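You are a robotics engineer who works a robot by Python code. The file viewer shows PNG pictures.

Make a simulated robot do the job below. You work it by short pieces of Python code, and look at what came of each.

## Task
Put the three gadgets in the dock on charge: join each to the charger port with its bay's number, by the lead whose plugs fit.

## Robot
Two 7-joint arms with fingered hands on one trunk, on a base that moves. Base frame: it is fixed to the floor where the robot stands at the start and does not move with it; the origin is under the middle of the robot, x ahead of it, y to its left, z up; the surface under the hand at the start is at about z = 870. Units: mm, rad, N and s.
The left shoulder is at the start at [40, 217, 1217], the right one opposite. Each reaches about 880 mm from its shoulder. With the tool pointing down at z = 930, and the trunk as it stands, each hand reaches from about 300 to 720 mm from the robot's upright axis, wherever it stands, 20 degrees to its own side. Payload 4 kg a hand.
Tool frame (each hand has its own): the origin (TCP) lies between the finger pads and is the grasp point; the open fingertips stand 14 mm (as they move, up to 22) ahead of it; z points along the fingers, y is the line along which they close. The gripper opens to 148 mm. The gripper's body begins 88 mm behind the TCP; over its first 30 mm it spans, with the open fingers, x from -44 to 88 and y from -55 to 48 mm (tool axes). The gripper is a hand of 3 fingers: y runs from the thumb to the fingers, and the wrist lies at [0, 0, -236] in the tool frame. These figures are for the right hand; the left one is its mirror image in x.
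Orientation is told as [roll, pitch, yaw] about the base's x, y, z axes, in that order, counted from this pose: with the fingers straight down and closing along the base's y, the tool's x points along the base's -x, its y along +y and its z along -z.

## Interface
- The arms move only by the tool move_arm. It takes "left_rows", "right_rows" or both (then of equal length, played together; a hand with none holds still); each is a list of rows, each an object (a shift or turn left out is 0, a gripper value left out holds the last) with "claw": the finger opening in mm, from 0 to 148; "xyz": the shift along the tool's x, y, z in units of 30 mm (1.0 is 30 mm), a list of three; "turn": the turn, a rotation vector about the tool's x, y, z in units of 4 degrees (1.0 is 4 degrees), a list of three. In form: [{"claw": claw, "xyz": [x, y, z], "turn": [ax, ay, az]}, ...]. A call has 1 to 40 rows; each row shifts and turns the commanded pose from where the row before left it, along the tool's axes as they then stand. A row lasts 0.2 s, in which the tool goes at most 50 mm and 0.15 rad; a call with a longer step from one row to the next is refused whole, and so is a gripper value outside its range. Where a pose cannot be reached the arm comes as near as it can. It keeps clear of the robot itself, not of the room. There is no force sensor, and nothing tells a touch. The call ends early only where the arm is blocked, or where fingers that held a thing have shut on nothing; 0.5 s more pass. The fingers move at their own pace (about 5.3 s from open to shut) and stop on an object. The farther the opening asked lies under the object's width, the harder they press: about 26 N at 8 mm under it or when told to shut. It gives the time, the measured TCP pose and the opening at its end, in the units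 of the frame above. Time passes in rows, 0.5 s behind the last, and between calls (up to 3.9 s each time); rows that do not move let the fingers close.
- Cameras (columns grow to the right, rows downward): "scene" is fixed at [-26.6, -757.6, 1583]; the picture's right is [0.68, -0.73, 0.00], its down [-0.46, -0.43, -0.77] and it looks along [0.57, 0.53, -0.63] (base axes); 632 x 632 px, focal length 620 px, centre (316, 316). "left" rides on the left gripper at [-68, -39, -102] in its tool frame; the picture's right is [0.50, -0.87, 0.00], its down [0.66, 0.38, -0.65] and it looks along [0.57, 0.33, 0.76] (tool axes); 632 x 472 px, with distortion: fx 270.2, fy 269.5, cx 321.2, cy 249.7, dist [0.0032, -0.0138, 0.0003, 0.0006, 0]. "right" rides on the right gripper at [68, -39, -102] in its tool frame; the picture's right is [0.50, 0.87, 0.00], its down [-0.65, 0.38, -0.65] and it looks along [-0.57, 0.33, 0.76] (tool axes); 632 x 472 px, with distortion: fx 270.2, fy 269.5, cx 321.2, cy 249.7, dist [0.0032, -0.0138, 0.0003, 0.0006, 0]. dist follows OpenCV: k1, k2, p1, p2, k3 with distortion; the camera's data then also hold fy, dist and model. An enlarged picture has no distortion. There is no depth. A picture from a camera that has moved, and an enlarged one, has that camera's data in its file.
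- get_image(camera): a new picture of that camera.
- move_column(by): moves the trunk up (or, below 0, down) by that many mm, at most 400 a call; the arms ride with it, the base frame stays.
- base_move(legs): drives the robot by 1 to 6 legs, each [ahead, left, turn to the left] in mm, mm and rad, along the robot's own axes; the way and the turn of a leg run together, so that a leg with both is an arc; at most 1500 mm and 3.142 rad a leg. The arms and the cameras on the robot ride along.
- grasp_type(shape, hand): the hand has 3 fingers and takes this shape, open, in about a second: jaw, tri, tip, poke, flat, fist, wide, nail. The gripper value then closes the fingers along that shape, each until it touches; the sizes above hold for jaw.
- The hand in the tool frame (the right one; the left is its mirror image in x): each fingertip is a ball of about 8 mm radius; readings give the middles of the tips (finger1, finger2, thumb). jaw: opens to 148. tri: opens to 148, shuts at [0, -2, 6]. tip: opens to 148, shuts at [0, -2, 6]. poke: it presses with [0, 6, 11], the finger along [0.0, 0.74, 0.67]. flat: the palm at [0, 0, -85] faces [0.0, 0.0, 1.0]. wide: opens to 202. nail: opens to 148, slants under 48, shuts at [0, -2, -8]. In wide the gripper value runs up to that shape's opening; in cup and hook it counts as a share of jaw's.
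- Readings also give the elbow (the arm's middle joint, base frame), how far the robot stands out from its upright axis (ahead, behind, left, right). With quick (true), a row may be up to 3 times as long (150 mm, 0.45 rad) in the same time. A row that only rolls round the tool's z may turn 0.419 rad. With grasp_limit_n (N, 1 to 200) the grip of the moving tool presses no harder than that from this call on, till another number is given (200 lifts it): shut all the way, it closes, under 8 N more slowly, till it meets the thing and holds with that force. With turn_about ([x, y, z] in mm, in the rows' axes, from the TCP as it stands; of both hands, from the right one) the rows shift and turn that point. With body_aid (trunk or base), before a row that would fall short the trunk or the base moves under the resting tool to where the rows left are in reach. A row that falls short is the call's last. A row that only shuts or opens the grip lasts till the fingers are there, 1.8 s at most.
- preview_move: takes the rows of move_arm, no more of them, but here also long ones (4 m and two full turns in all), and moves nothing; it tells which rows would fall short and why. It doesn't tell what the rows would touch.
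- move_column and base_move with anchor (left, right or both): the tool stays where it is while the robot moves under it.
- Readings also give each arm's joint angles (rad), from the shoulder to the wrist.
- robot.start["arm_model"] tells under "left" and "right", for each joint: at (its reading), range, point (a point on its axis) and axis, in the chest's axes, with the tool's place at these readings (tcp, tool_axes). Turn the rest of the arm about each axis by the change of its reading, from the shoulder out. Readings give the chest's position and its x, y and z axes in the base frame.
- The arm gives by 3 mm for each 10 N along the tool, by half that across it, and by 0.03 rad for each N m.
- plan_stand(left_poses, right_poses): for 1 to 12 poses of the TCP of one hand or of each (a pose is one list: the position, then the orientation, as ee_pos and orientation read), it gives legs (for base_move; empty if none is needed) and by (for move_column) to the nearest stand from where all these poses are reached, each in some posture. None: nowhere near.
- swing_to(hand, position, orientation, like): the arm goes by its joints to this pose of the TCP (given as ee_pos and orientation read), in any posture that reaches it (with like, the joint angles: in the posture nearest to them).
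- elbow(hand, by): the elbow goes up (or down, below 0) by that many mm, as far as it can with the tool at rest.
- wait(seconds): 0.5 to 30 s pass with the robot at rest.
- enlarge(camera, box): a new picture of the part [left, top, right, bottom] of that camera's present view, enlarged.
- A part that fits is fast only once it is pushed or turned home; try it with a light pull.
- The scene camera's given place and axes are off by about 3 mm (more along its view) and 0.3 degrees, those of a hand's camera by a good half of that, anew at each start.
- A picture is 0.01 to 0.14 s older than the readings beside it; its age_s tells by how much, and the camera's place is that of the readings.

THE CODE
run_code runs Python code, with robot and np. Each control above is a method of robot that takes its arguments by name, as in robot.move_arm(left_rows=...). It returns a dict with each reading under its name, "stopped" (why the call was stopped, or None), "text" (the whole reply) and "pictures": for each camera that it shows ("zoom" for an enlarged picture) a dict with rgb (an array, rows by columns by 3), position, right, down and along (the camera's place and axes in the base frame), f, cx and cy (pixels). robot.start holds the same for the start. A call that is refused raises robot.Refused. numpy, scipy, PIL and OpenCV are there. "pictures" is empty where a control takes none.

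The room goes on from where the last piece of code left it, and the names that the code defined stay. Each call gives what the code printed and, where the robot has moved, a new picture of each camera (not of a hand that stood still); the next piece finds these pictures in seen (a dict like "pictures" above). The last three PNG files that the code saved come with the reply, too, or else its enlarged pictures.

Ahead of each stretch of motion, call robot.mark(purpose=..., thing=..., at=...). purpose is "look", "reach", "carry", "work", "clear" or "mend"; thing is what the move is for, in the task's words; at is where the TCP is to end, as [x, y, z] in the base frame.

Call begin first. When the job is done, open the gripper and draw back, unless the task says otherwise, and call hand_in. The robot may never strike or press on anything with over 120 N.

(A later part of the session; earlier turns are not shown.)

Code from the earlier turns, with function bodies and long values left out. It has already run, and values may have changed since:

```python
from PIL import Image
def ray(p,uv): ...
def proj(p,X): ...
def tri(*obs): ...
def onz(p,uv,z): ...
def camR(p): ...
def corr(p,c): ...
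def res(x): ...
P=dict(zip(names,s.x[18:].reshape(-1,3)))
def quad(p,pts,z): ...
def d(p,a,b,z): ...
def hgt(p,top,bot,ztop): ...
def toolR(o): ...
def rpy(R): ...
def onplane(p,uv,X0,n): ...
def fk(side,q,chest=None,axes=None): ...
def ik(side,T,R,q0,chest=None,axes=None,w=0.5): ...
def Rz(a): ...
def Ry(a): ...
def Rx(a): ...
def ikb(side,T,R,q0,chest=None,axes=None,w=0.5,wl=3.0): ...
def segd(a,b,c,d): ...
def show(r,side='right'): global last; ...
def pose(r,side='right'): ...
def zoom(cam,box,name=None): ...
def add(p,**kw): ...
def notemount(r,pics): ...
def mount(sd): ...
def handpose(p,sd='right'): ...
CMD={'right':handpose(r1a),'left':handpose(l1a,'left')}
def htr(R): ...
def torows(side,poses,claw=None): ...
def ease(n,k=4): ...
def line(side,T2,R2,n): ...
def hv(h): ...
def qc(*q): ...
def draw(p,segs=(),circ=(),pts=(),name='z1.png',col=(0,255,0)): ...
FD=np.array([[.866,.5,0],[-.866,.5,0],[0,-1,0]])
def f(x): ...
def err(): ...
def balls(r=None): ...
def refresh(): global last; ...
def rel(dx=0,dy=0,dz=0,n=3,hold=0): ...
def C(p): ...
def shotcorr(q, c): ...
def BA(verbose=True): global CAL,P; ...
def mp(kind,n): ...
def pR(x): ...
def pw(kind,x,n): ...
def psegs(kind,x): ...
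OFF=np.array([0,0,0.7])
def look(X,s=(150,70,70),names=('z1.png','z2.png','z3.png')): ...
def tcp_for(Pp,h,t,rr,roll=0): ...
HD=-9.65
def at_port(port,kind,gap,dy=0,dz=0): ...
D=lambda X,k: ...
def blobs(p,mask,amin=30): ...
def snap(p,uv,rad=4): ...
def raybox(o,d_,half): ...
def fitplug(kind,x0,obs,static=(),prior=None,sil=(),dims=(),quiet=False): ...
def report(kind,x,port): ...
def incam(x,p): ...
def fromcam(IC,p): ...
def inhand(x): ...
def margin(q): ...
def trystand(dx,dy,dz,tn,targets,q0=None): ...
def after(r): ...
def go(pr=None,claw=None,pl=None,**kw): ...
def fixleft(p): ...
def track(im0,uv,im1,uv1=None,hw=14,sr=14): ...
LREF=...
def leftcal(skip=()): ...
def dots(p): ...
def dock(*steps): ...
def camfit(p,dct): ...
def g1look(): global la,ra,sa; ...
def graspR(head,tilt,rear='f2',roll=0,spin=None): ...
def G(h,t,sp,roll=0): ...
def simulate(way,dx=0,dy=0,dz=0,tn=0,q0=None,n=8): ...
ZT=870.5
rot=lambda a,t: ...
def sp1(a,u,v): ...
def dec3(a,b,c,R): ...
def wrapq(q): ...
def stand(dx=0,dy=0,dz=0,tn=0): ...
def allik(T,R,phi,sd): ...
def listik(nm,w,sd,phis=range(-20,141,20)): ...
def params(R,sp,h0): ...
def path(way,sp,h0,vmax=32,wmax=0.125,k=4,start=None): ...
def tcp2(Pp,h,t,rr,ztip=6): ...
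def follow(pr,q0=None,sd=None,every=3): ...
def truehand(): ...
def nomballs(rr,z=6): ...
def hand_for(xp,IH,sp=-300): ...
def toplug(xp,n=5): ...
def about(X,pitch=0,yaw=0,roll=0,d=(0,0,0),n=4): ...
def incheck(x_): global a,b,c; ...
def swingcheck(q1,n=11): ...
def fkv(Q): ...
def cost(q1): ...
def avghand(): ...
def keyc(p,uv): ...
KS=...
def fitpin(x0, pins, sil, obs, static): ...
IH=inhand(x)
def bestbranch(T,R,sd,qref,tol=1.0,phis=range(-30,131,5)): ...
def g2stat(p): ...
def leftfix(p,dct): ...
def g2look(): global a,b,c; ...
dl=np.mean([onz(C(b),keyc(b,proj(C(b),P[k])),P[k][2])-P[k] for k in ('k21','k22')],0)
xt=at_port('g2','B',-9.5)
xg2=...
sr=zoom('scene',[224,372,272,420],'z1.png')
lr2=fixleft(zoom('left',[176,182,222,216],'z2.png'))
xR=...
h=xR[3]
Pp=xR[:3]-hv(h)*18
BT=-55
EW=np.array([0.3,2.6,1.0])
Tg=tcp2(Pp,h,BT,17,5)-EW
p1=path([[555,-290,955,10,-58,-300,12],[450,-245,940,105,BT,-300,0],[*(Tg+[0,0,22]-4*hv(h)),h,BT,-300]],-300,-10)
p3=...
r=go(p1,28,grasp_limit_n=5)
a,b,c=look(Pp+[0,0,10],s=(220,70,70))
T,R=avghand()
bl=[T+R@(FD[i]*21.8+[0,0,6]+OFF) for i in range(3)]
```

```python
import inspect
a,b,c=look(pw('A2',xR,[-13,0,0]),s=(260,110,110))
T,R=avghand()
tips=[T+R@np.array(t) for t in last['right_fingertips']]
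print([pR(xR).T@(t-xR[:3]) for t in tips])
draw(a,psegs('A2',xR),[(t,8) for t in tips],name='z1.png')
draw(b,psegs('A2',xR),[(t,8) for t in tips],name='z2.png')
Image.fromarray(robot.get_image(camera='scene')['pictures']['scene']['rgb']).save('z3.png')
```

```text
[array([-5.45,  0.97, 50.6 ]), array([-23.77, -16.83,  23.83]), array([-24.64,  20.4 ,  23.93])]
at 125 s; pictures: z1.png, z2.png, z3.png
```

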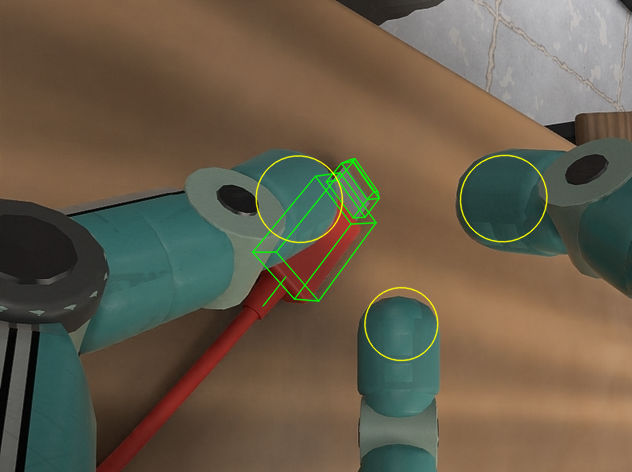

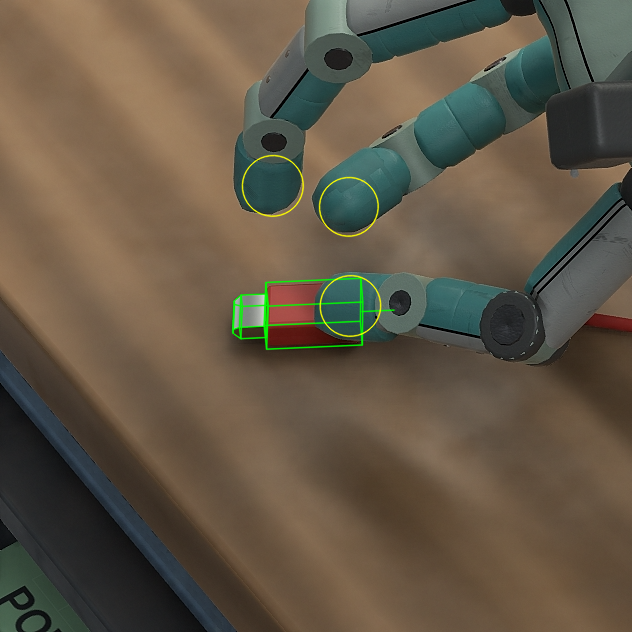

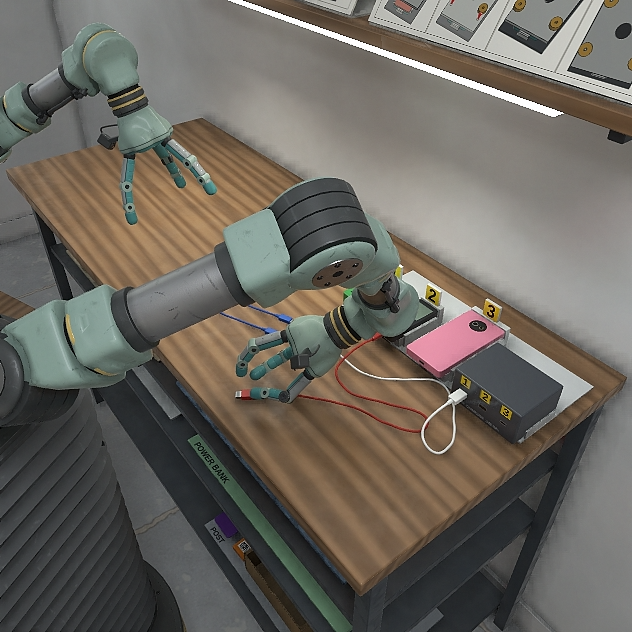

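```python
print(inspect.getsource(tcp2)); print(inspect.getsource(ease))
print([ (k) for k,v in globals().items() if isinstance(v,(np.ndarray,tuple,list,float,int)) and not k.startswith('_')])
print('IH',IH,'EW',EW,'BT',BT)
Pp=pw('A2',xR,[-18,0,3.0]);print(Pp)
for r_ in (18,18.5,19,21,21.8): print(r_,tcp2(Pp,xR[3],BT,r_,6.4))
print(avghand()[0],truehand()[0],pose(last)[0],CMD['right'][0])
```

```text
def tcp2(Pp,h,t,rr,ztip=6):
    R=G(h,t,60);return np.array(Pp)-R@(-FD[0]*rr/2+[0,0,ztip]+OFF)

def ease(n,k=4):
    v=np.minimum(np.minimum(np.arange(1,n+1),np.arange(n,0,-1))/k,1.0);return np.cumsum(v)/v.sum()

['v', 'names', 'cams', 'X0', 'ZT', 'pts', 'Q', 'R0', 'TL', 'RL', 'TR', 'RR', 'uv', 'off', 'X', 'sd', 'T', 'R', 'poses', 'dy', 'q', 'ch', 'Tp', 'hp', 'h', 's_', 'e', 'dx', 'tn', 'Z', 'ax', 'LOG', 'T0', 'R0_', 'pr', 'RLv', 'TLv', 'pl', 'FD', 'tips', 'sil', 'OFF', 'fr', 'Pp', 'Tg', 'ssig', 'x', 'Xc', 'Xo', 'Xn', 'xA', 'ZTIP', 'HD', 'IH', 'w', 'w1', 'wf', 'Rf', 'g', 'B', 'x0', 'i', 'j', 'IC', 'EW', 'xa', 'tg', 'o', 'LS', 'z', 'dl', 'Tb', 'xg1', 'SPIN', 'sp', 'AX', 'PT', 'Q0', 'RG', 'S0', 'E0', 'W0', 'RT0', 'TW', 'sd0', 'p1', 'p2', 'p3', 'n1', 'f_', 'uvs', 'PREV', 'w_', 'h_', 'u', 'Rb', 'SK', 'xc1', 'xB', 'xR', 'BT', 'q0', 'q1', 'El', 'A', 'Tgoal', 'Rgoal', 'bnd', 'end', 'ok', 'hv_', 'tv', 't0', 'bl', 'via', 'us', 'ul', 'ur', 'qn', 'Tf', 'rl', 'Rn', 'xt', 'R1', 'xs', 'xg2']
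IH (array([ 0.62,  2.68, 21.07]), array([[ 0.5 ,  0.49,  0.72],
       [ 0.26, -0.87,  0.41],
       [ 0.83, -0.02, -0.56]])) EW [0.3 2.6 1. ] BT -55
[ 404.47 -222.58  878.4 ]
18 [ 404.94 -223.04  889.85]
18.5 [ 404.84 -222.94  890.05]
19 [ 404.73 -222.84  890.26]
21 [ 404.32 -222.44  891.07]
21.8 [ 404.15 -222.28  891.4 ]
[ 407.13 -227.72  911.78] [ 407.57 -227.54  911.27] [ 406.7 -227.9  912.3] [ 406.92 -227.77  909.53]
at 125 s; pictures: none, as the robot has not moved
```

```python
T,R=CMD['right'];hh=xR[3]
Tg=T+hv(hh)*4.0+hv(hh+90)*(-1.7)+[0,0,-22.8]
robot.mark(purpose='reach',thing='large plug of the red lead',at=Tg.round(1).tolist())
pr=line('right',Tg+[0,0,1.5],R,5)
pr+= [(Tg+[0,0,0.7],R),(Tg,R),(Tg,R),(Tg,R),(Tg,R)]
r=go(pr,[28,28,28,28,28,14,14,14,14,14],grasp_limit_n=5)
a,b,c=look(pw('A2',xR,[-10,0,0]),s=(220,80,80))
T,R=avghand()
tips=[T+R@np.array(t) for t in last['right_fingertips']]
print([pR(xR).T@(t-xR[:3]) for t in tips])
draw(a,psegs('A2',xR),[(t,8) for t in tips],name='z1.png')
draw(b,psegs('A2',xR),[(t,8) for t in tips],name='z2.png')
```

```text
stopped None t 128.1
  ee_pos [405.1, -223.7, 887.8]
  orientation [0.617, 0.794, 0.03]
  opening 18.9
  fingertips [[10.1, 6.1, 4.3], [-14.4, 9.6, 5.8], [0.0, -16.4, 5.4]]
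  joint angles [-0.792, 2.253, -0.129, 1.693, -0.482, 1.532, 1.162]
  elbow [375.0, -395.0, 1246.7]
 cmd [ 405.2  -223.79  886.73] [-151.88  -24.18  -51.04] cam-based [ 406.7  -222.09  888.73] [-151.78  -24.51  -51.11] err [1.51 1.7  1.99]
[array([-8.92, -1.15, 20.04]), array([-18.84, -16.23,   3.04]), array([-19.54,  13.49,   3.24])]
at 128 s; pictures: scene, right, z3.png, z1.png, z2.png
```

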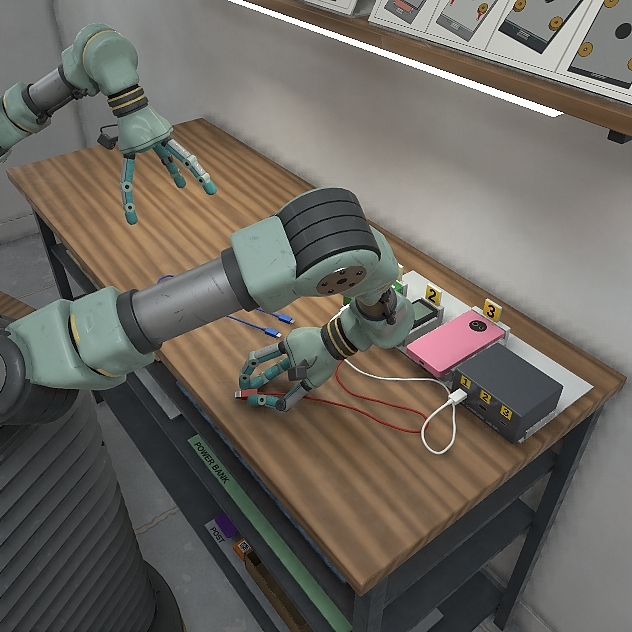

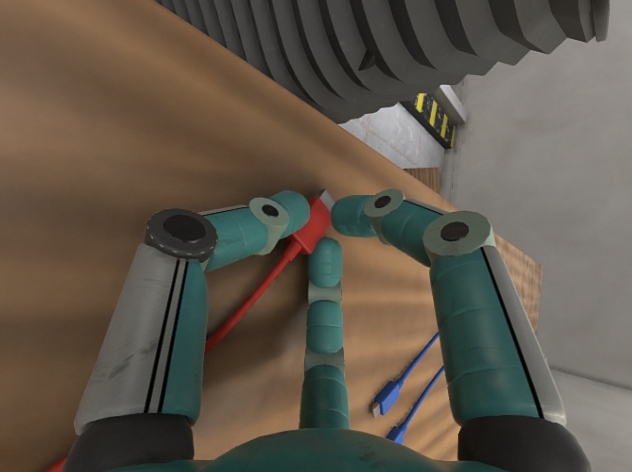

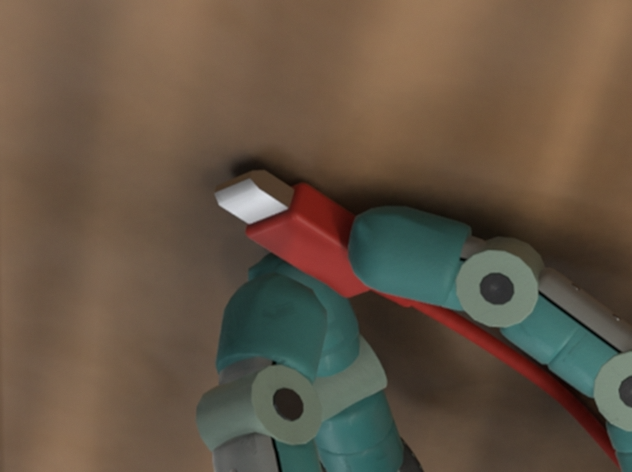

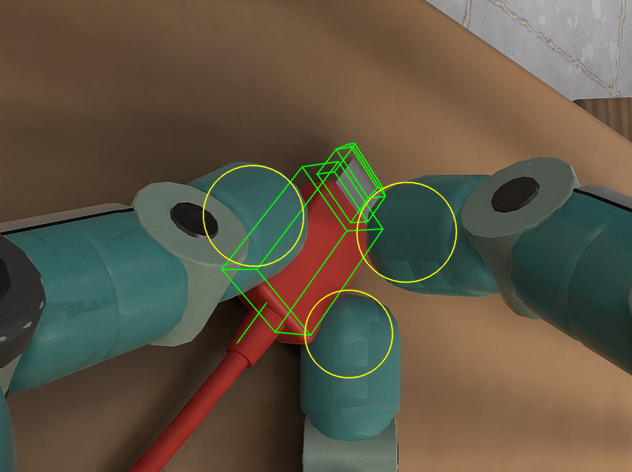

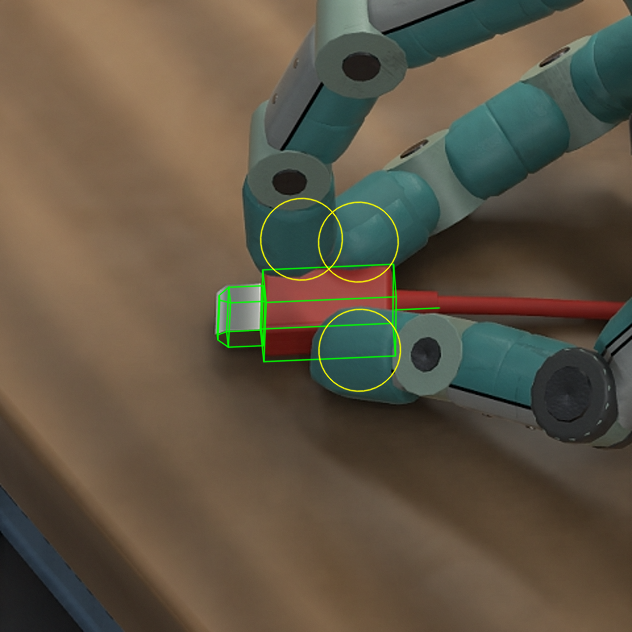

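```python
a,b,c=look(pw('A2',xR,[-8,0,0]),s=(130,50,60))
draw(c,psegs('A2',xR),name='z3.png')
```

```text
at 128 s; pictures: z1.png, z2.png, z3.png
```

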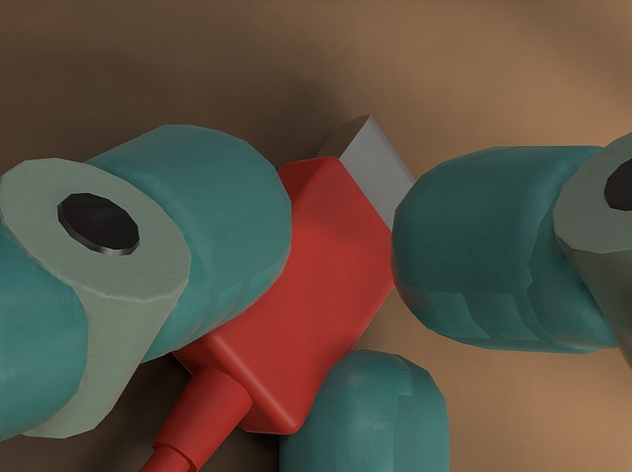

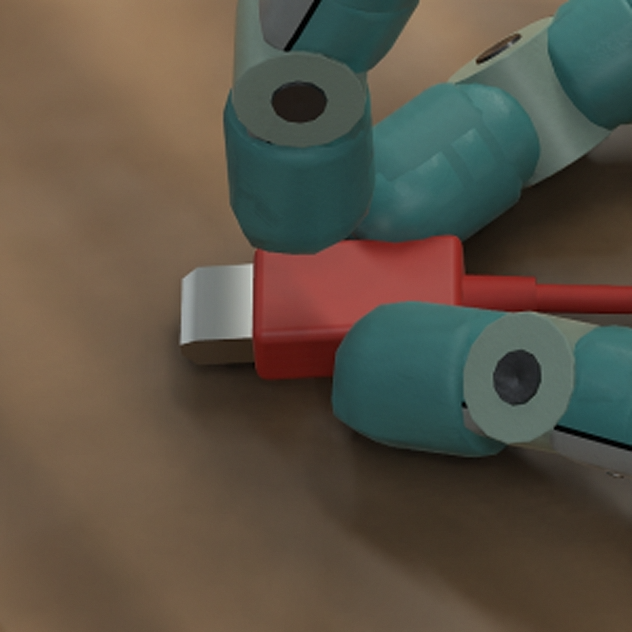

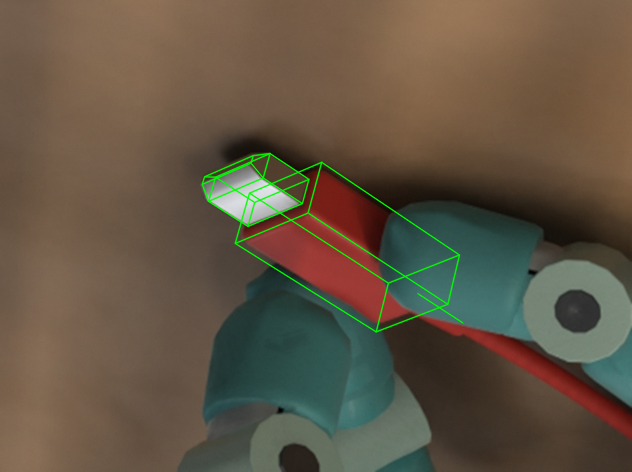

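```python
x=fitplug('A2',xR,[(a,{'f2':(370,116)}),(b,{'b1':(253,265),'b2':(253,339),'f1':(182,278),'f2':(181,345),'rel':(537,295)})],
  sil=[(a,[(345,166),(365,193),(385,222),(385,302),(368,328),(270,433),(300,160)]),(b,[(380,239),(440,236),(462,258),(290,378),(320,377)]),(c,[(340,178),(370,198),(255,252),(360,314)])],prior=np.array([2,2,2,4,4,6.]))
draw(a,psegs('A2',x),name='z1.png');draw(b,psegs('A2',x),name='z2.png');draw(c,psegs('A2',x),name='z3.png')
print(truehand()[0]-CMD['right'][0],avghand()[0]-CMD['right'][0])
```

```text
plug [ 391.39 -209.78  875.67  137.3    -0.37   -2.1 ] sd [0.08 0.09 0.08 0.35 0.33 0.67] cost 18.2 {}
 res [-0.5 -2.   0.5 -0.2 -0.1 -0.9  0.7  1.3  0.3  0.3 -0.1  1.  -0.3 -0.4 -0.4  0.5  0.7  0.4  2.2 -1.2  0.8 -0.1  0.5  0.1  0.2  0.1  0.5 -0. ] shot [-4.1  1.3 -0.4  0.   0.1  0.2]
[-0.95  2.5   1.75] [0.7  0.89 1.53]
at 128 s; pictures: z1.png, z2.png, z3.png
```

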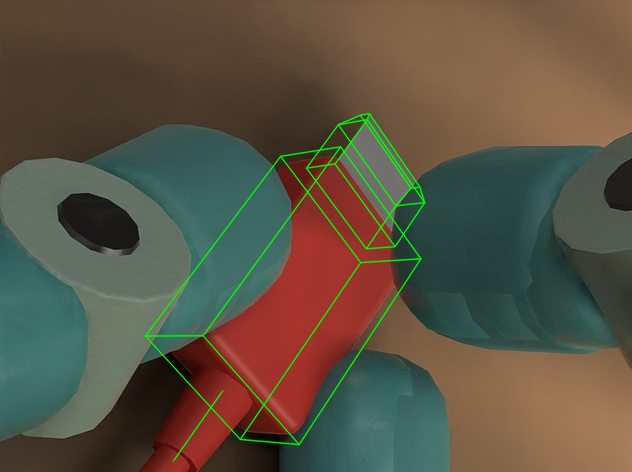

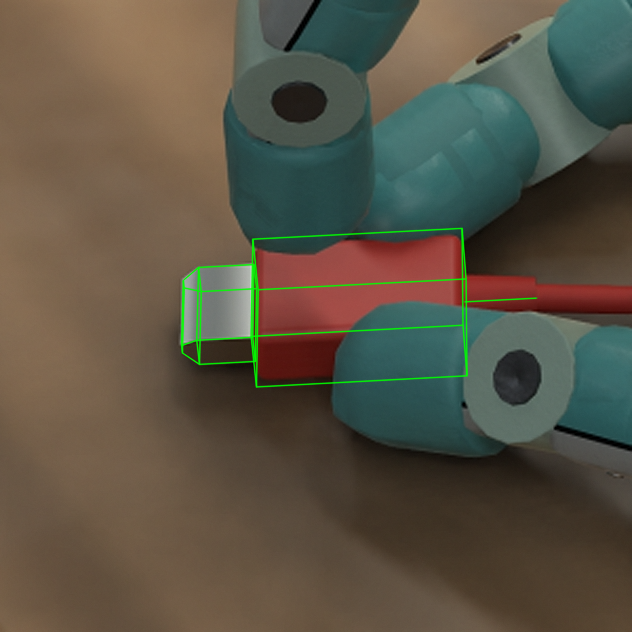

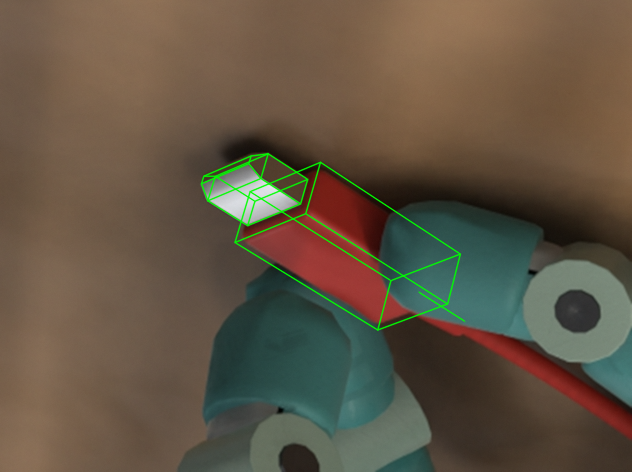

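```python
EW=np.array([-0.3,1.8,1.6]);IH=inhand(x);IC=incam(x,a);print(IH[0])
EW=np.array([0.3,2.2,1.2])
wf=hand_for(at_port('c2','A2',14,0,1.0),IH);print(wf)
T,R=CMD['right']
way=[np.r_[T+[0,0,18],136.44,BT,-300],[430,-280,932,110,BT,-300],[520,-488,930,8,BT,-300],wf]
pr=path(way,-300,136,vmax=16,wmax=0.11);print(len(pr))
print(robot.preview_move(right_rows=torows('right',pr))['text'])
```

```text
[ 0.29 -0.36 22.17]
[ 560.72 -508.54  914.97  -10.51  -54.6  -300.      2.1 ]
29
every row is in reach
right fingertips at the last pose, as now bent (base frame): [[571.0, -509.0, 925.0], [559.0, -521.0, 907.0], [563.0, -493.0, 908.0]]
at 128 s; pictures: scene
```

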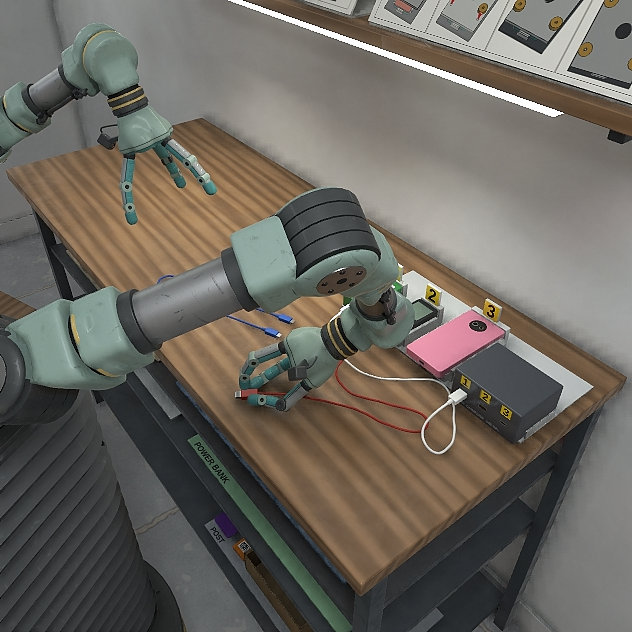

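```python
robot.mark(purpose='carry',thing='large plug of the red lead to charger port 2',at=wf[:3].round(1).tolist())
r=go(pr,14,grasp_limit_n=5)
a,b,c=look(P['c2']-hv(HD)*18,s=(190,70,70))
```

```text
stopped None t 134.4
  ee_pos [560.4, -507.4, 916.8]
  orientation [0.584, 0.808, -2.56]
  opening 18.7
  fingertips [[10.1, 6.1, 4.3], [-14.4, 9.6, 5.8], [0.0, -16.4, 5.4]]
  joint angles [-0.148, 2.239, -1.007, 2.054, 2.318, 0.712, 0.764]
  elbow [252.0, -457.2, 1308.5]
 cmd [ 560.72 -508.54  914.97] [ 60.69 -26.04 -49.89] cam-based [ 560.53 -506.86  916.82] [ 61.01 -25.91 -50.11] err [-0.19  1.68  1.84]
at 134 s; pictures: scene, right, z1.png, z2.png, z3.png
```

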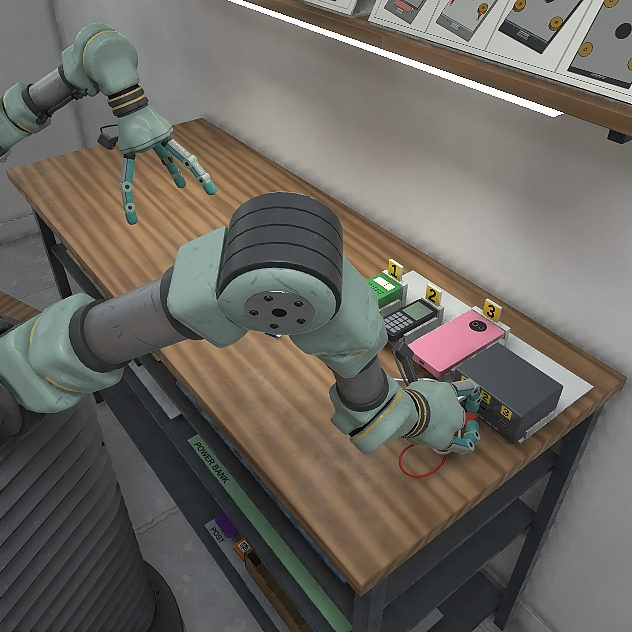

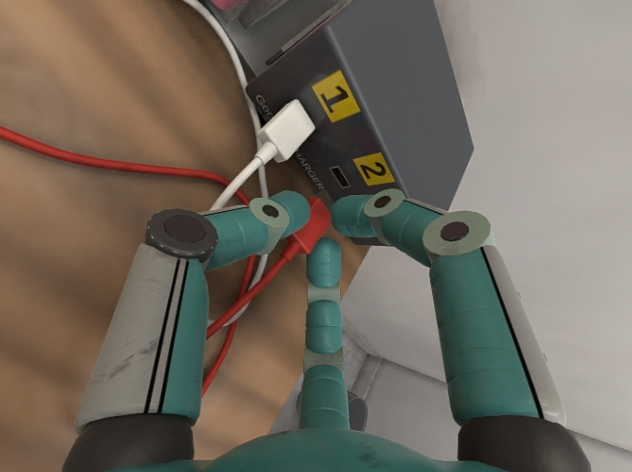

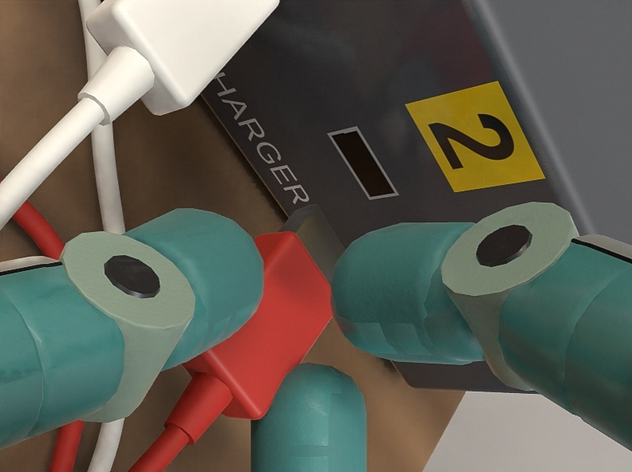

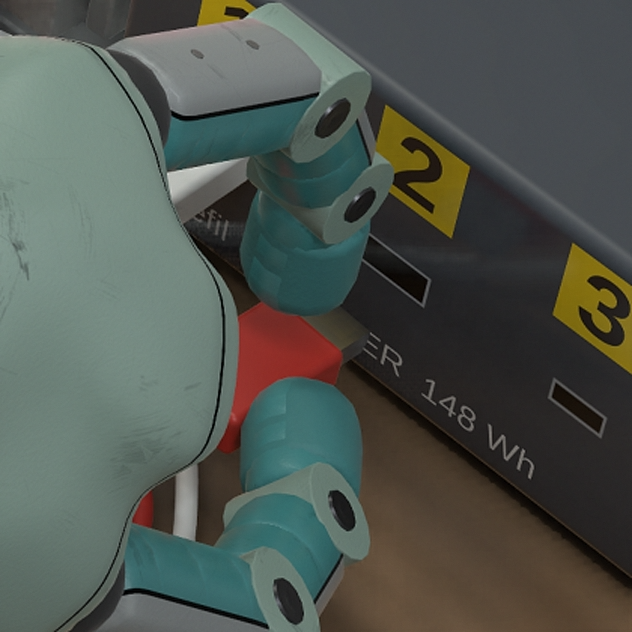

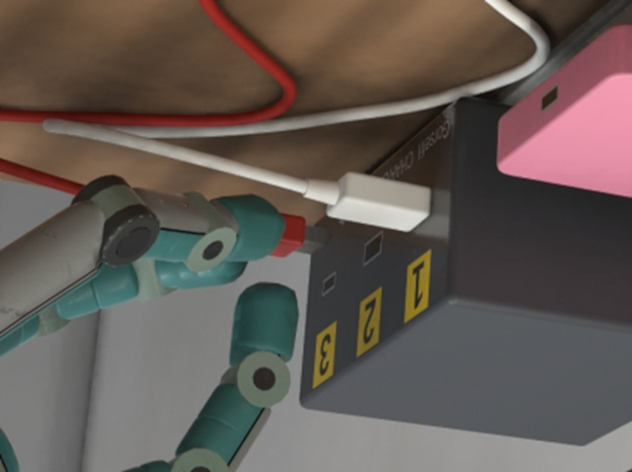

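```python
leftcal()
a,b,c=look(P['c2']-hv(HD)*16,s=(170,46,40))
xp=fromcam(IC,a);report('A2',xp,'c2')
for n in ['c2bl','c2br','c2tr','c2tl','lab2bl','lab2br','lab2tr','lab2tl']: print(n,proj(C(a),P[n]),proj(C(b),P[n]),proj(C(c),P[n]))
for n in ['b1','b2','f1','f2','rel']: print(n,[proj(C(p_),pw('A2',xp,n)).round() for p_ in (a,b,c)])
def bright(p,name,g=0.55):
    Image.fromarray((255*(p['rgb']/255.)**g).astype(np.uint8)).save(name)
bright(a,'z1.png');bright(b,'z2.png');bright(c,'z3.png')
```

```text
leftcal ['c3', 'lab1', 'lab2', 'lab3', 'g3', 's2', 's3', 'wall'] [-0.31 -0.06  0.27  0.41 -0.37  0.1 ] 5.6
tip-port (ahead,left,up) [-15.36  -0.55   1.48] yaw 0.15 pitch(down+) 0.04 roll -0.48
c2bl [328.76 131.02] [364.59 224.8 ] [401.32 221.08]
c2br [374.45 203.36] [465.45 302.08] [375.66 241.8 ]
c2tr [407.01 198.06] [476.24 259.71] [373.53 273.73]
c2tl [361.52 123.05] [374.82 182.47] [399.27 253.42]
lab2bl [415.18  97.02] [382.9  102.65] [401.35 304.11]
lab2br [469.35 195.47] [508.71 198.77] [369.5  327.47]
lab2tr [572.78 181.04] [539.15  89.47] [363.46 410.92]
lab2tl [520.63  71.74] [410.97  -6.32] [395.64 388.49]
b1 [array([332., 307.]), array([322., 359.]), array([259., 257.])]
b2 [array([286., 244.]), array([235., 292.]), array([279., 238.])]
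f1 [array([351., 262.]), array([371., 326.]), array([303., 255.])]
f2 [array([312., 206.]), array([293., 267.]), array([322., 239.])]
rel [array([163., 471.]), array([ 49., 494.]), array([ 96., 208.])]
at 134 s; pictures: z1.png, z2.png, z3.png
```

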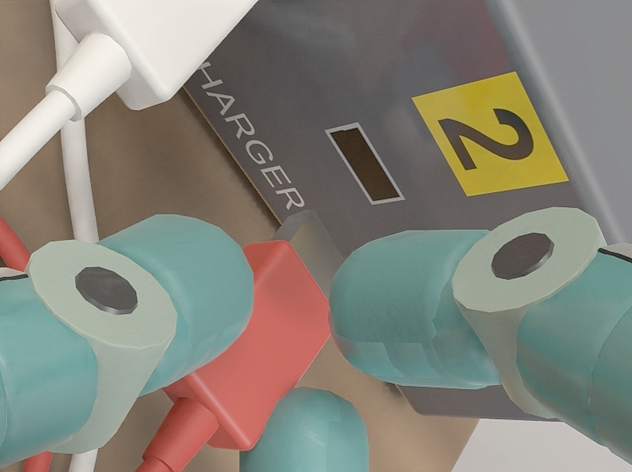

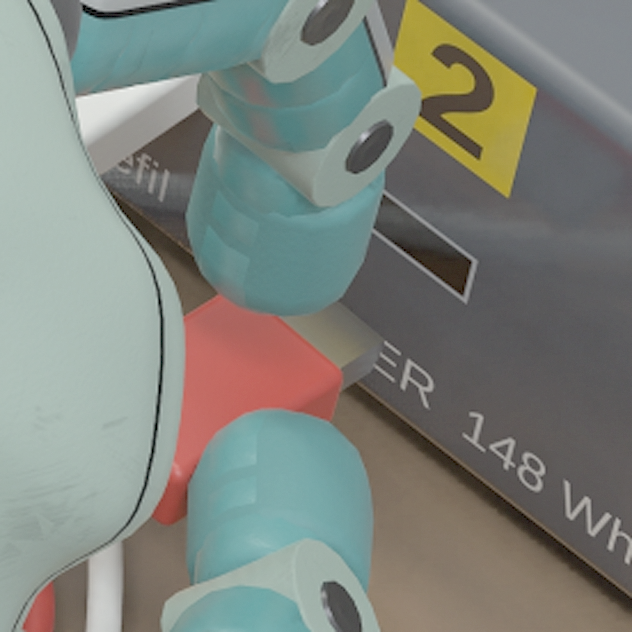

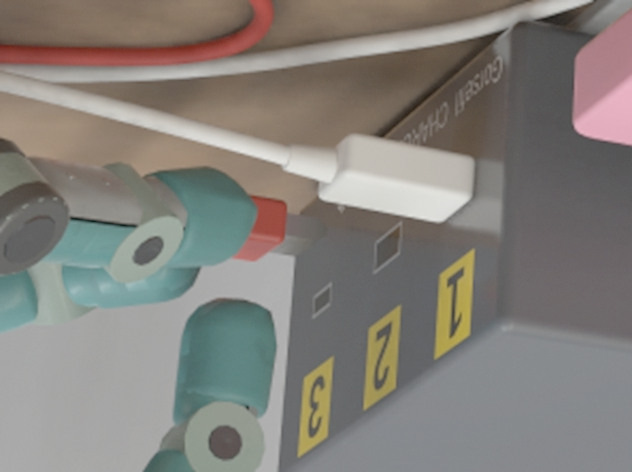

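```python
st={'c2bl':(325,130),'c2br':(371.5,204),'c2tr':(405,199),'c2tl':(358,123),'lab2bl':(412,97),'lab2br':(466,196),'lab2tr':(569,180),'lab2tl':(516,72)}
camfit(a,st);xp=fromcam(IC,a);report('A2',xp,'c2')
x=fitplug('A2',xp,[(a,{'f2':(312,209)}),(b,{'b1':(337,368),'f1':(383,340)})],static=[(a,st)],
  sil=[(a,[(297,252),(312,275),(325,296),(320,353),(303,377),(235,449),(262,243)]),(b,[(205,305),(338,395),(170,523)]),(c,[(266,198),(245,259),(286,220)])],prior=np.array([2,2,2,4,4,6.]))
report('A2',x,'c2')
for p_,n in ((a,'z1.png'),(b,'z2.png'),(c,'z3.png')): draw(dict(p_,rgb=(255*(p_['rgb']/255.)**0.6).astype(np.uint8)),psegs('A2',x),name=n)
print(truehand()[0]-CMD['right'][0])
```

```text
camfit 8 4.8 [ 0.18 -0.29  0.34]
tip-port (ahead,left,up) [-15.13  -0.78   1.83] yaw 0.15 pitch(down+) 0.03 roll -0.41
plug [ 578.61 -510.36  902.5    -9.88    0.37    2.49] sd [0.08 0.07 0.08 0.4  0.45 0.66] cost 13.1 {}
 res [-0.4 -1.  -0.7  1.4  0.6 -0.7 -0.2 -0.3 -0.7  1.6  0.   0.6  1.9  0.9  0.7  0.2  0.4 -0.8  0.4] shot [ 1.  -1.  -0.2  0.5 -0.2 -0.5]
tip-port (ahead,left,up) [-14.1   -1.7    0.03] yaw -0.23 pitch(down+) 0.37 roll 2.49
[0.43 1.08 1.74]
at 134 s; pictures: z1.png, z2.png, z3.png
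```

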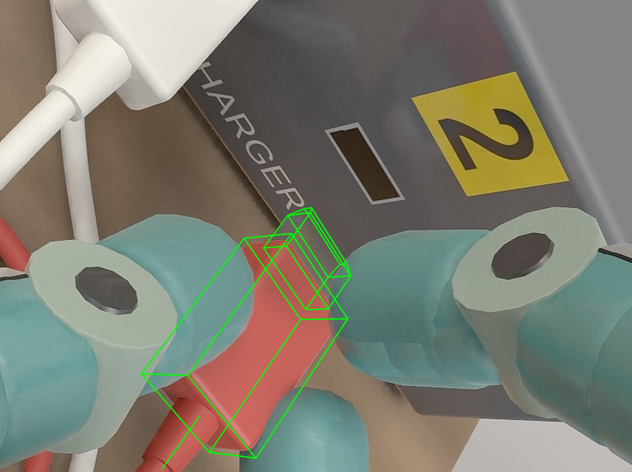

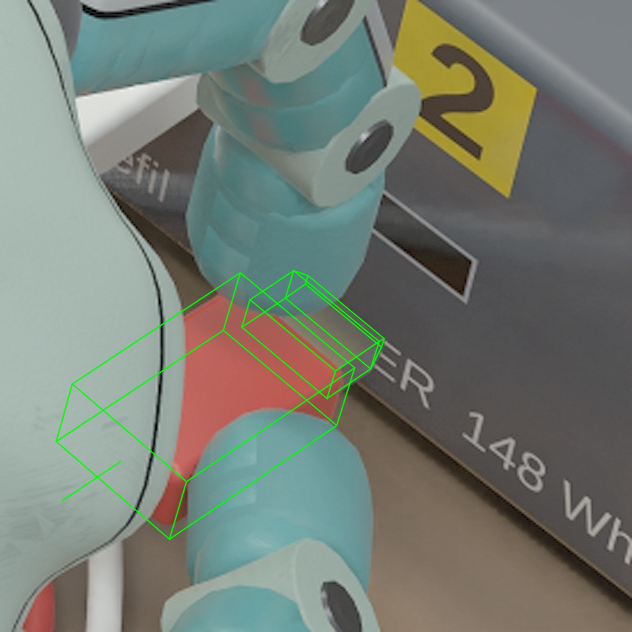

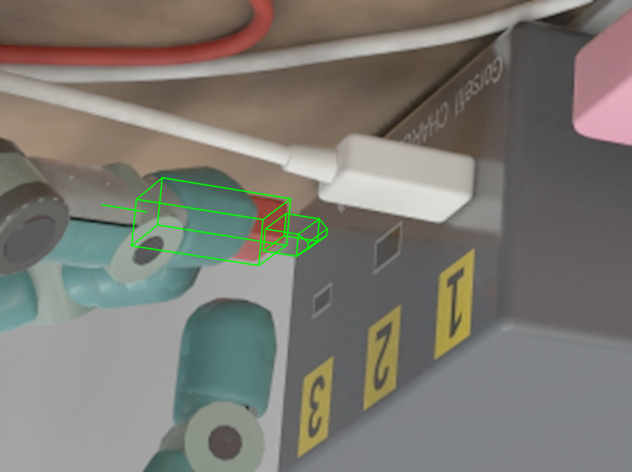

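```python
x_=x.copy();x_[5]=2.0
IH=inhand(x_);IC=incam(x,a)
pr=toplug(at_port('c2','A2',1.8,0,0.1),5)
robot.mark(purpose='carry',thing='large plug of the red lead to charger port 2',at=pr[-1][0].round(1).tolist())
r=go(pr,14,grasp_limit_n=5)
leftcal()
a,b,c=look(P['c2']-hv(HD)*10,s=(150,40,32))
xp=fromcam(IC,a);report('A2',xp,'c2')
for n in ['c2bl','c2br','c2tr','c2tl','lab2bl','lab2br','lab2tr','lab2tl']: print(n,proj(C(a),P[n]),proj(C(b),P[n]),proj(C(c),P[n]))
for n in ['b1','b2','f1','f2','rel']: print(n,[proj(C(p_),pw('A2',xp,n)).round() for p_ in (a,b,c)])
bright(a,'z1.png');bright(b,'z2.png');bright(c,'z3.png')
```

```text
stopped None t 135.7
  ee_pos [573.5, -507.3, 916.5]
  orientation [0.618, 0.789, -2.536]
  opening 18.7
  fingertips [[10.1, 6.1, 4.3], [-14.4, 9.6, 5.8], [0.0, -16.4, 5.4]]
  joint angles [-0.213, 2.248, -0.949, 2.03, 2.365, 0.717, 0.737]
  elbow [264.0, -451.0, 1311.3]
 cmd [ 573.1  -508.55  914.83] [ 61.4  -24.27 -51.  ] cam-based [ 574.59 -507.66  916.47] [ 61.27 -24.21 -50.89] err [1.49 0.89 1.64]
leftcal ['lab1', 'lab2', 'g3', 's2', 's3', 'wall'] [ 0.04  0.16  0.03 -0.22  0.38 -0.02] 0.7
tip-port (ahead,left,up) [-0.77 -0.13 -0.17] yaw -0.27 pitch(down+) 0.27 roll 0.61
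c2bl [309.65 143.7 ] [324.44 242.72] [375.18 213.28]
c2br [363.34 225.15] [440.43 331.59] [349.52 233.95]
c2tr [401.02 222.52] [452.84 282.86] [347.34 265.87]
c2tl [347.67 138.17] [336.2  194.04] [373.08 245.6 ]
lab2bl [410.05 114.64] [345.49 102.25] [375.09 296.28]
lab2br [473.3  224.98] [490.18 212.78] [343.25 319.58]
lab2tr [593.17 219.11] [525.18  87.09] [337.09 402.98]
lab2tl [532.91  97.14] [377.78 -23.07] [369.28 380.62]
b1 [array([355., 270.]), array([374., 334.]), array([304., 251.])]
b2 [array([307., 199.]), array([275., 256.]), array([325., 234.])]
f1 [array([376., 219.]), array([429., 298.]), array([347., 249.])]
f2 [array([336., 156.]), array([341., 229.]), array([367., 234.])]
rel [array([166., 452.]), array([ 63., 484.]), array([145., 204.])]
at 136 s; pictures: scene, right, z1.png, z2.png, z3.png
```

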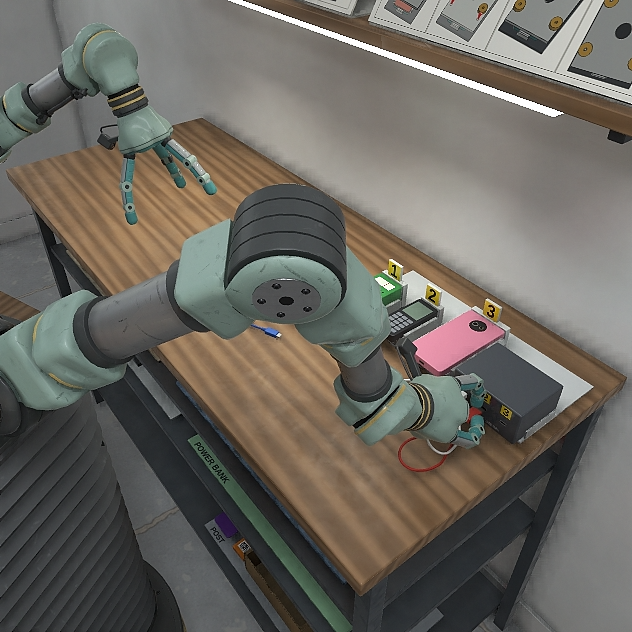

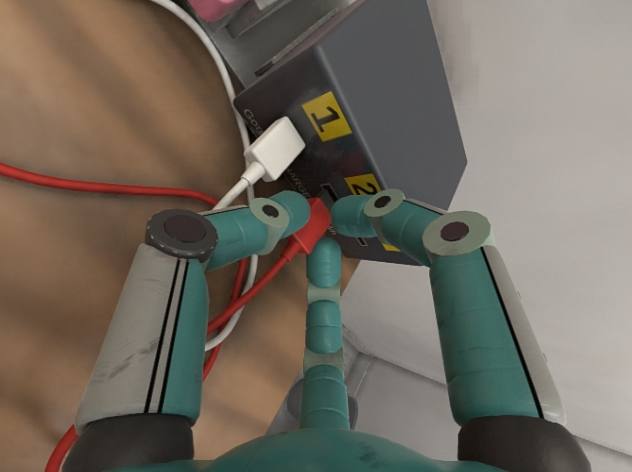

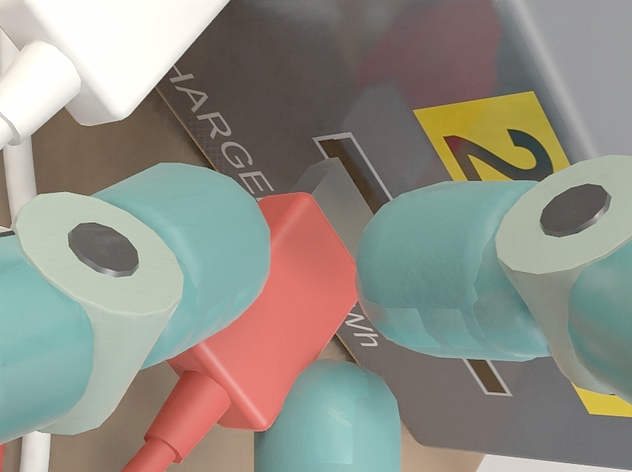

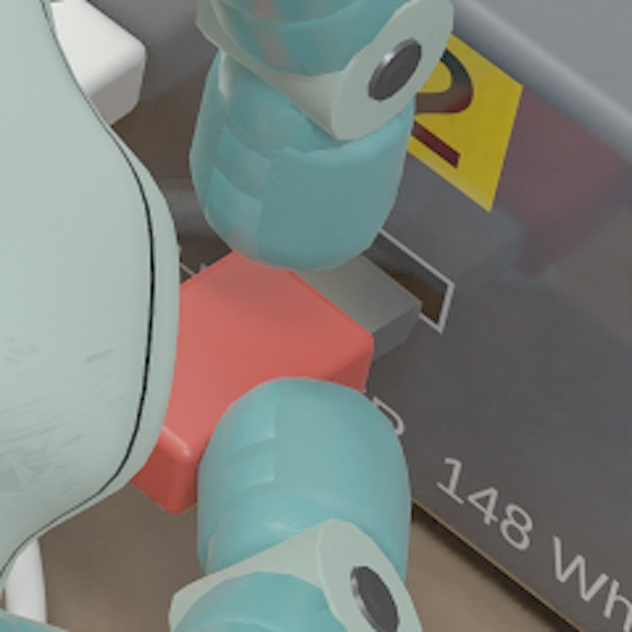

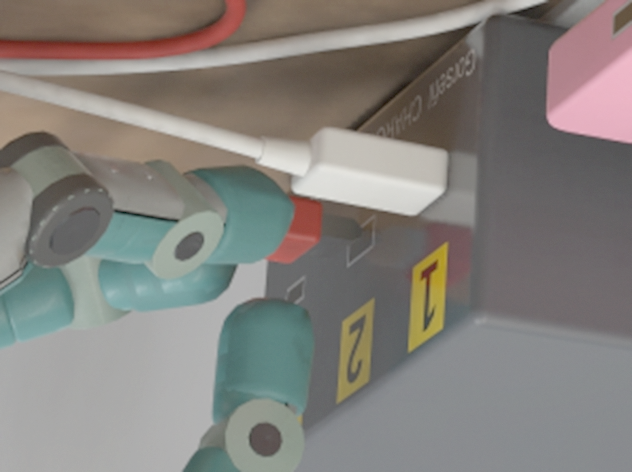

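```python
st={'c2bl':(312,138),'c2tl':(351,132),'lab2bl':(413,110),'lab2tl':(534,91),'c3br':(488,395),'c3tr':(513,397)}
camfit(a,st);xp=fromcam(IC,a);report('A2',xp,'c2')
x=fitplug('A2',xp,[(a,{'f2':(336,156),'rel':(166,452)}),(b,{'b1':(369,335),'f1':(422,302)})],static=[(a,st)],
  sil=[(a,[(321,209),(336,232),(351,256),(343,322),(325,347),(252,431),(285,194)]),(b,[(205,273),(368,380),(150,497),(178,513)]),(c,[(308,199),(283,263),(323,218)])],prior=np.array([2,2,2,4,4,6.]))
report('A2',x,'c2')
print(truehand()[0]-CMD['right'][0],last['chest axes'][2])
```

```text
camfit 6 5.6 [-0.93  0.14  0.16]
tip-port (ahead,left,up) [-1.75 -0.17 -0.08] yaw -0.39 pitch(down+) 0.39 roll 0.78
plug [ 590.92 -510.82  902.6   -10.41   -0.27   -0.83] sd [0.07 0.07 0.07 0.36 0.37 0.66] cost 16.7 {}
 res [ 0.4 -0.3 -1.1  0.  -1.7  0.4  0.  -0.9  1.2 -0.  -1.1  0.6  0.2  0.9  1.9  1.1  0.6  1.4  0.4  1.8  1.3 -0.5] shot [-1.2 -0.2 -0.4  0.7  0.3 -1. ]
tip-port (ahead,left,up) [-1.89 -0.18  0.23] yaw -0.76 pitch(down+) -0.27 roll -0.83
[0.76 0.77 1.43] [0.0044, -0.0009, 1.0]
at 136 s; pictures: none, as the robot has not moved
```

```python
IC=incam(x,a)
pr=dock([1.2,0.1,0],[2.6,0.2,-0.1],[3.7,0.2,-0.1],[4.5,0.2,-0.1])
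robot.mark(purpose='work',thing='large plug of the red lead into charger port 2',at=(CMD['right'][0]+hv(HD)*13).round(1).tolist())
r=go(pr,14,grasp_limit_n=5)
leftcal()
a,b,c=look(P['c2']-hv(HD)*10,s=(150,40,32))
xp=fromcam(IC,a);report('A2',xp,'c2');print(last['chest axes'][2])
bright(a,'z1.png');bright(b,'z2.png');bright(c,'z3.png')
```

```text
stopped None t 136.8
  ee_pos [576.8, -507.5, 916.3]
  orientation [0.619, 0.788, -2.535]
  opening 18.7
  fingertips [[10.1, 6.1, 4.3], [-13.6, 7.4, 6.3], [0.0, -16.4, 5.4]]
  joint angles [-0.22, 2.246, -0.939, 2.018, 2.372, 0.705, 0.742]
  elbow [264.7, -450.5, 1306.8]
 cmd [ 577.57 -509.1   914.73] [ 61.4  -24.27 -51.  ] cam-based [ 576.76 -508.43  916.83] [ 61.25 -24.18 -50.92] err [-0.81  0.67  2.09]
leftcal ['lab1', 'g3', 's2', 's3', 'wall'] [-0.25 -0.03  0.11  0.13 -0.15  0.03] 0.7
tip-port (ahead,left,up) [ 1.09 -0.34  0.84] yaw -0.69 pitch(down+) -0.33 roll -0.94
[0.0041, -0.0009, 1.0]
at 137 s; pictures: scene, right, z1.png, z2.png, z3.png
```

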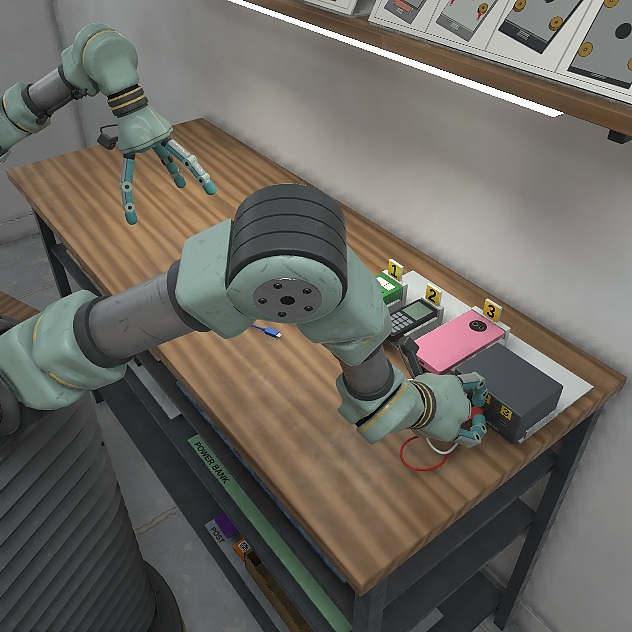

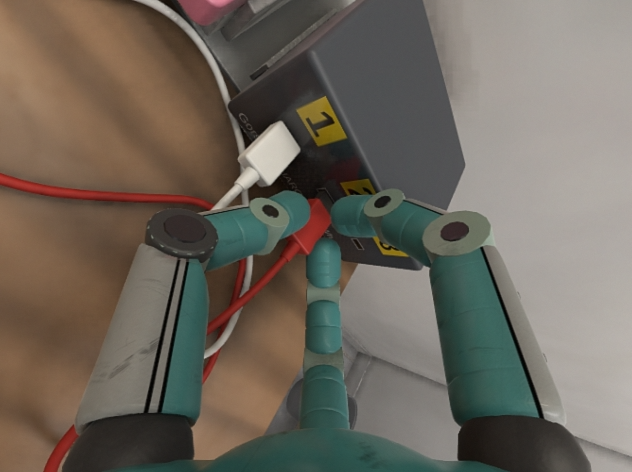

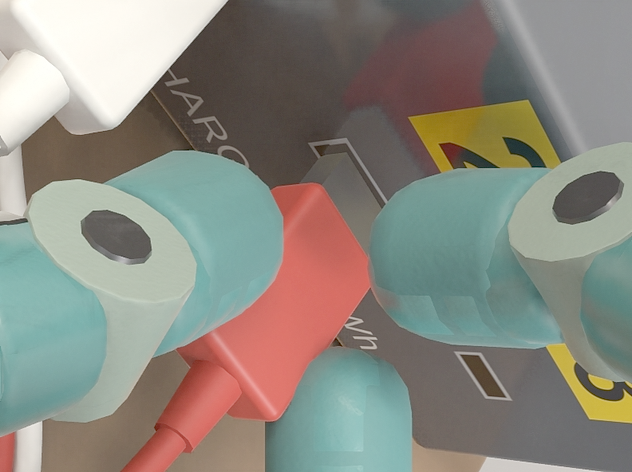

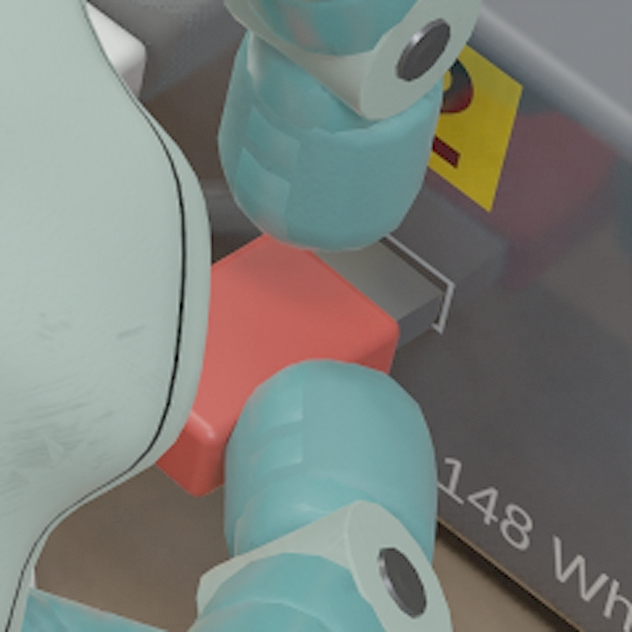

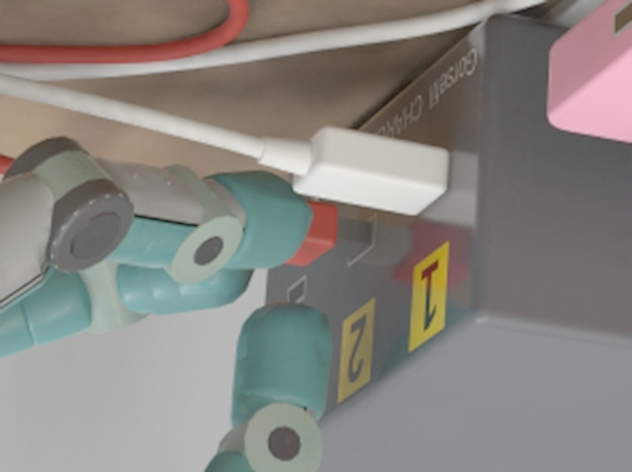

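```python
pr=dock([0.3,0,-0.2],[0.6,0,-0.5],[0.9,0,-0.8],[1.2,0,-1.0],[2.2,0,-1.1],[3.4,0,-1.2],[4.6,0,-1.2],[5.5,0,-1.2])
r=go(pr,10,grasp_limit_n=10)
leftcal()
a,b,c=look(P['c2']-hv(HD)*10,s=(150,40,32))
xp=fromcam(IC,a);report('A2',xp,'c2');print(last['chest axes'][2])
bright(a,'z1.png');bright(b,'z2.png');bright(c,'z3.png')
```

```text
stopped None t 138.9
  ee_pos [581.6, -508.2, 915.8]
  orientation [0.616, 0.786, -2.537]
  opening 17.3
  fingertips [[3.2, 0.9, -1.3], [-12.1, 9.0, 4.5], [0.4, -13.6, 3.5]]
  joint angles [-0.234, 2.241, -0.922, 2.004, 2.381, 0.693, 0.745]
  elbow [268.0, -451.8, 1305.8]
 cmd [ 582.99 -510.03  913.53] [ 61.4  -24.27 -51.  ] cam-based [ 580.99 -507.21  915.56] [ 61.17 -24.16 -50.7 ] err [-2.    2.81  2.03]
leftcal ['lab1', 'lab2', 'g3', 's2', 's3', 'wall'] [-0.21  0.54  0.51  0.12 -0.04 -0.3 ] 3.3
tip-port (ahead,left,up) [ 5.    1.61 -0.52] yaw -0.68 pitch(down+) -0.13 roll -0.89
[0.0034, -0.0008, 1.0]
at 139 s; pictures: scene, right, z1.png, z2.png, z3.png
```

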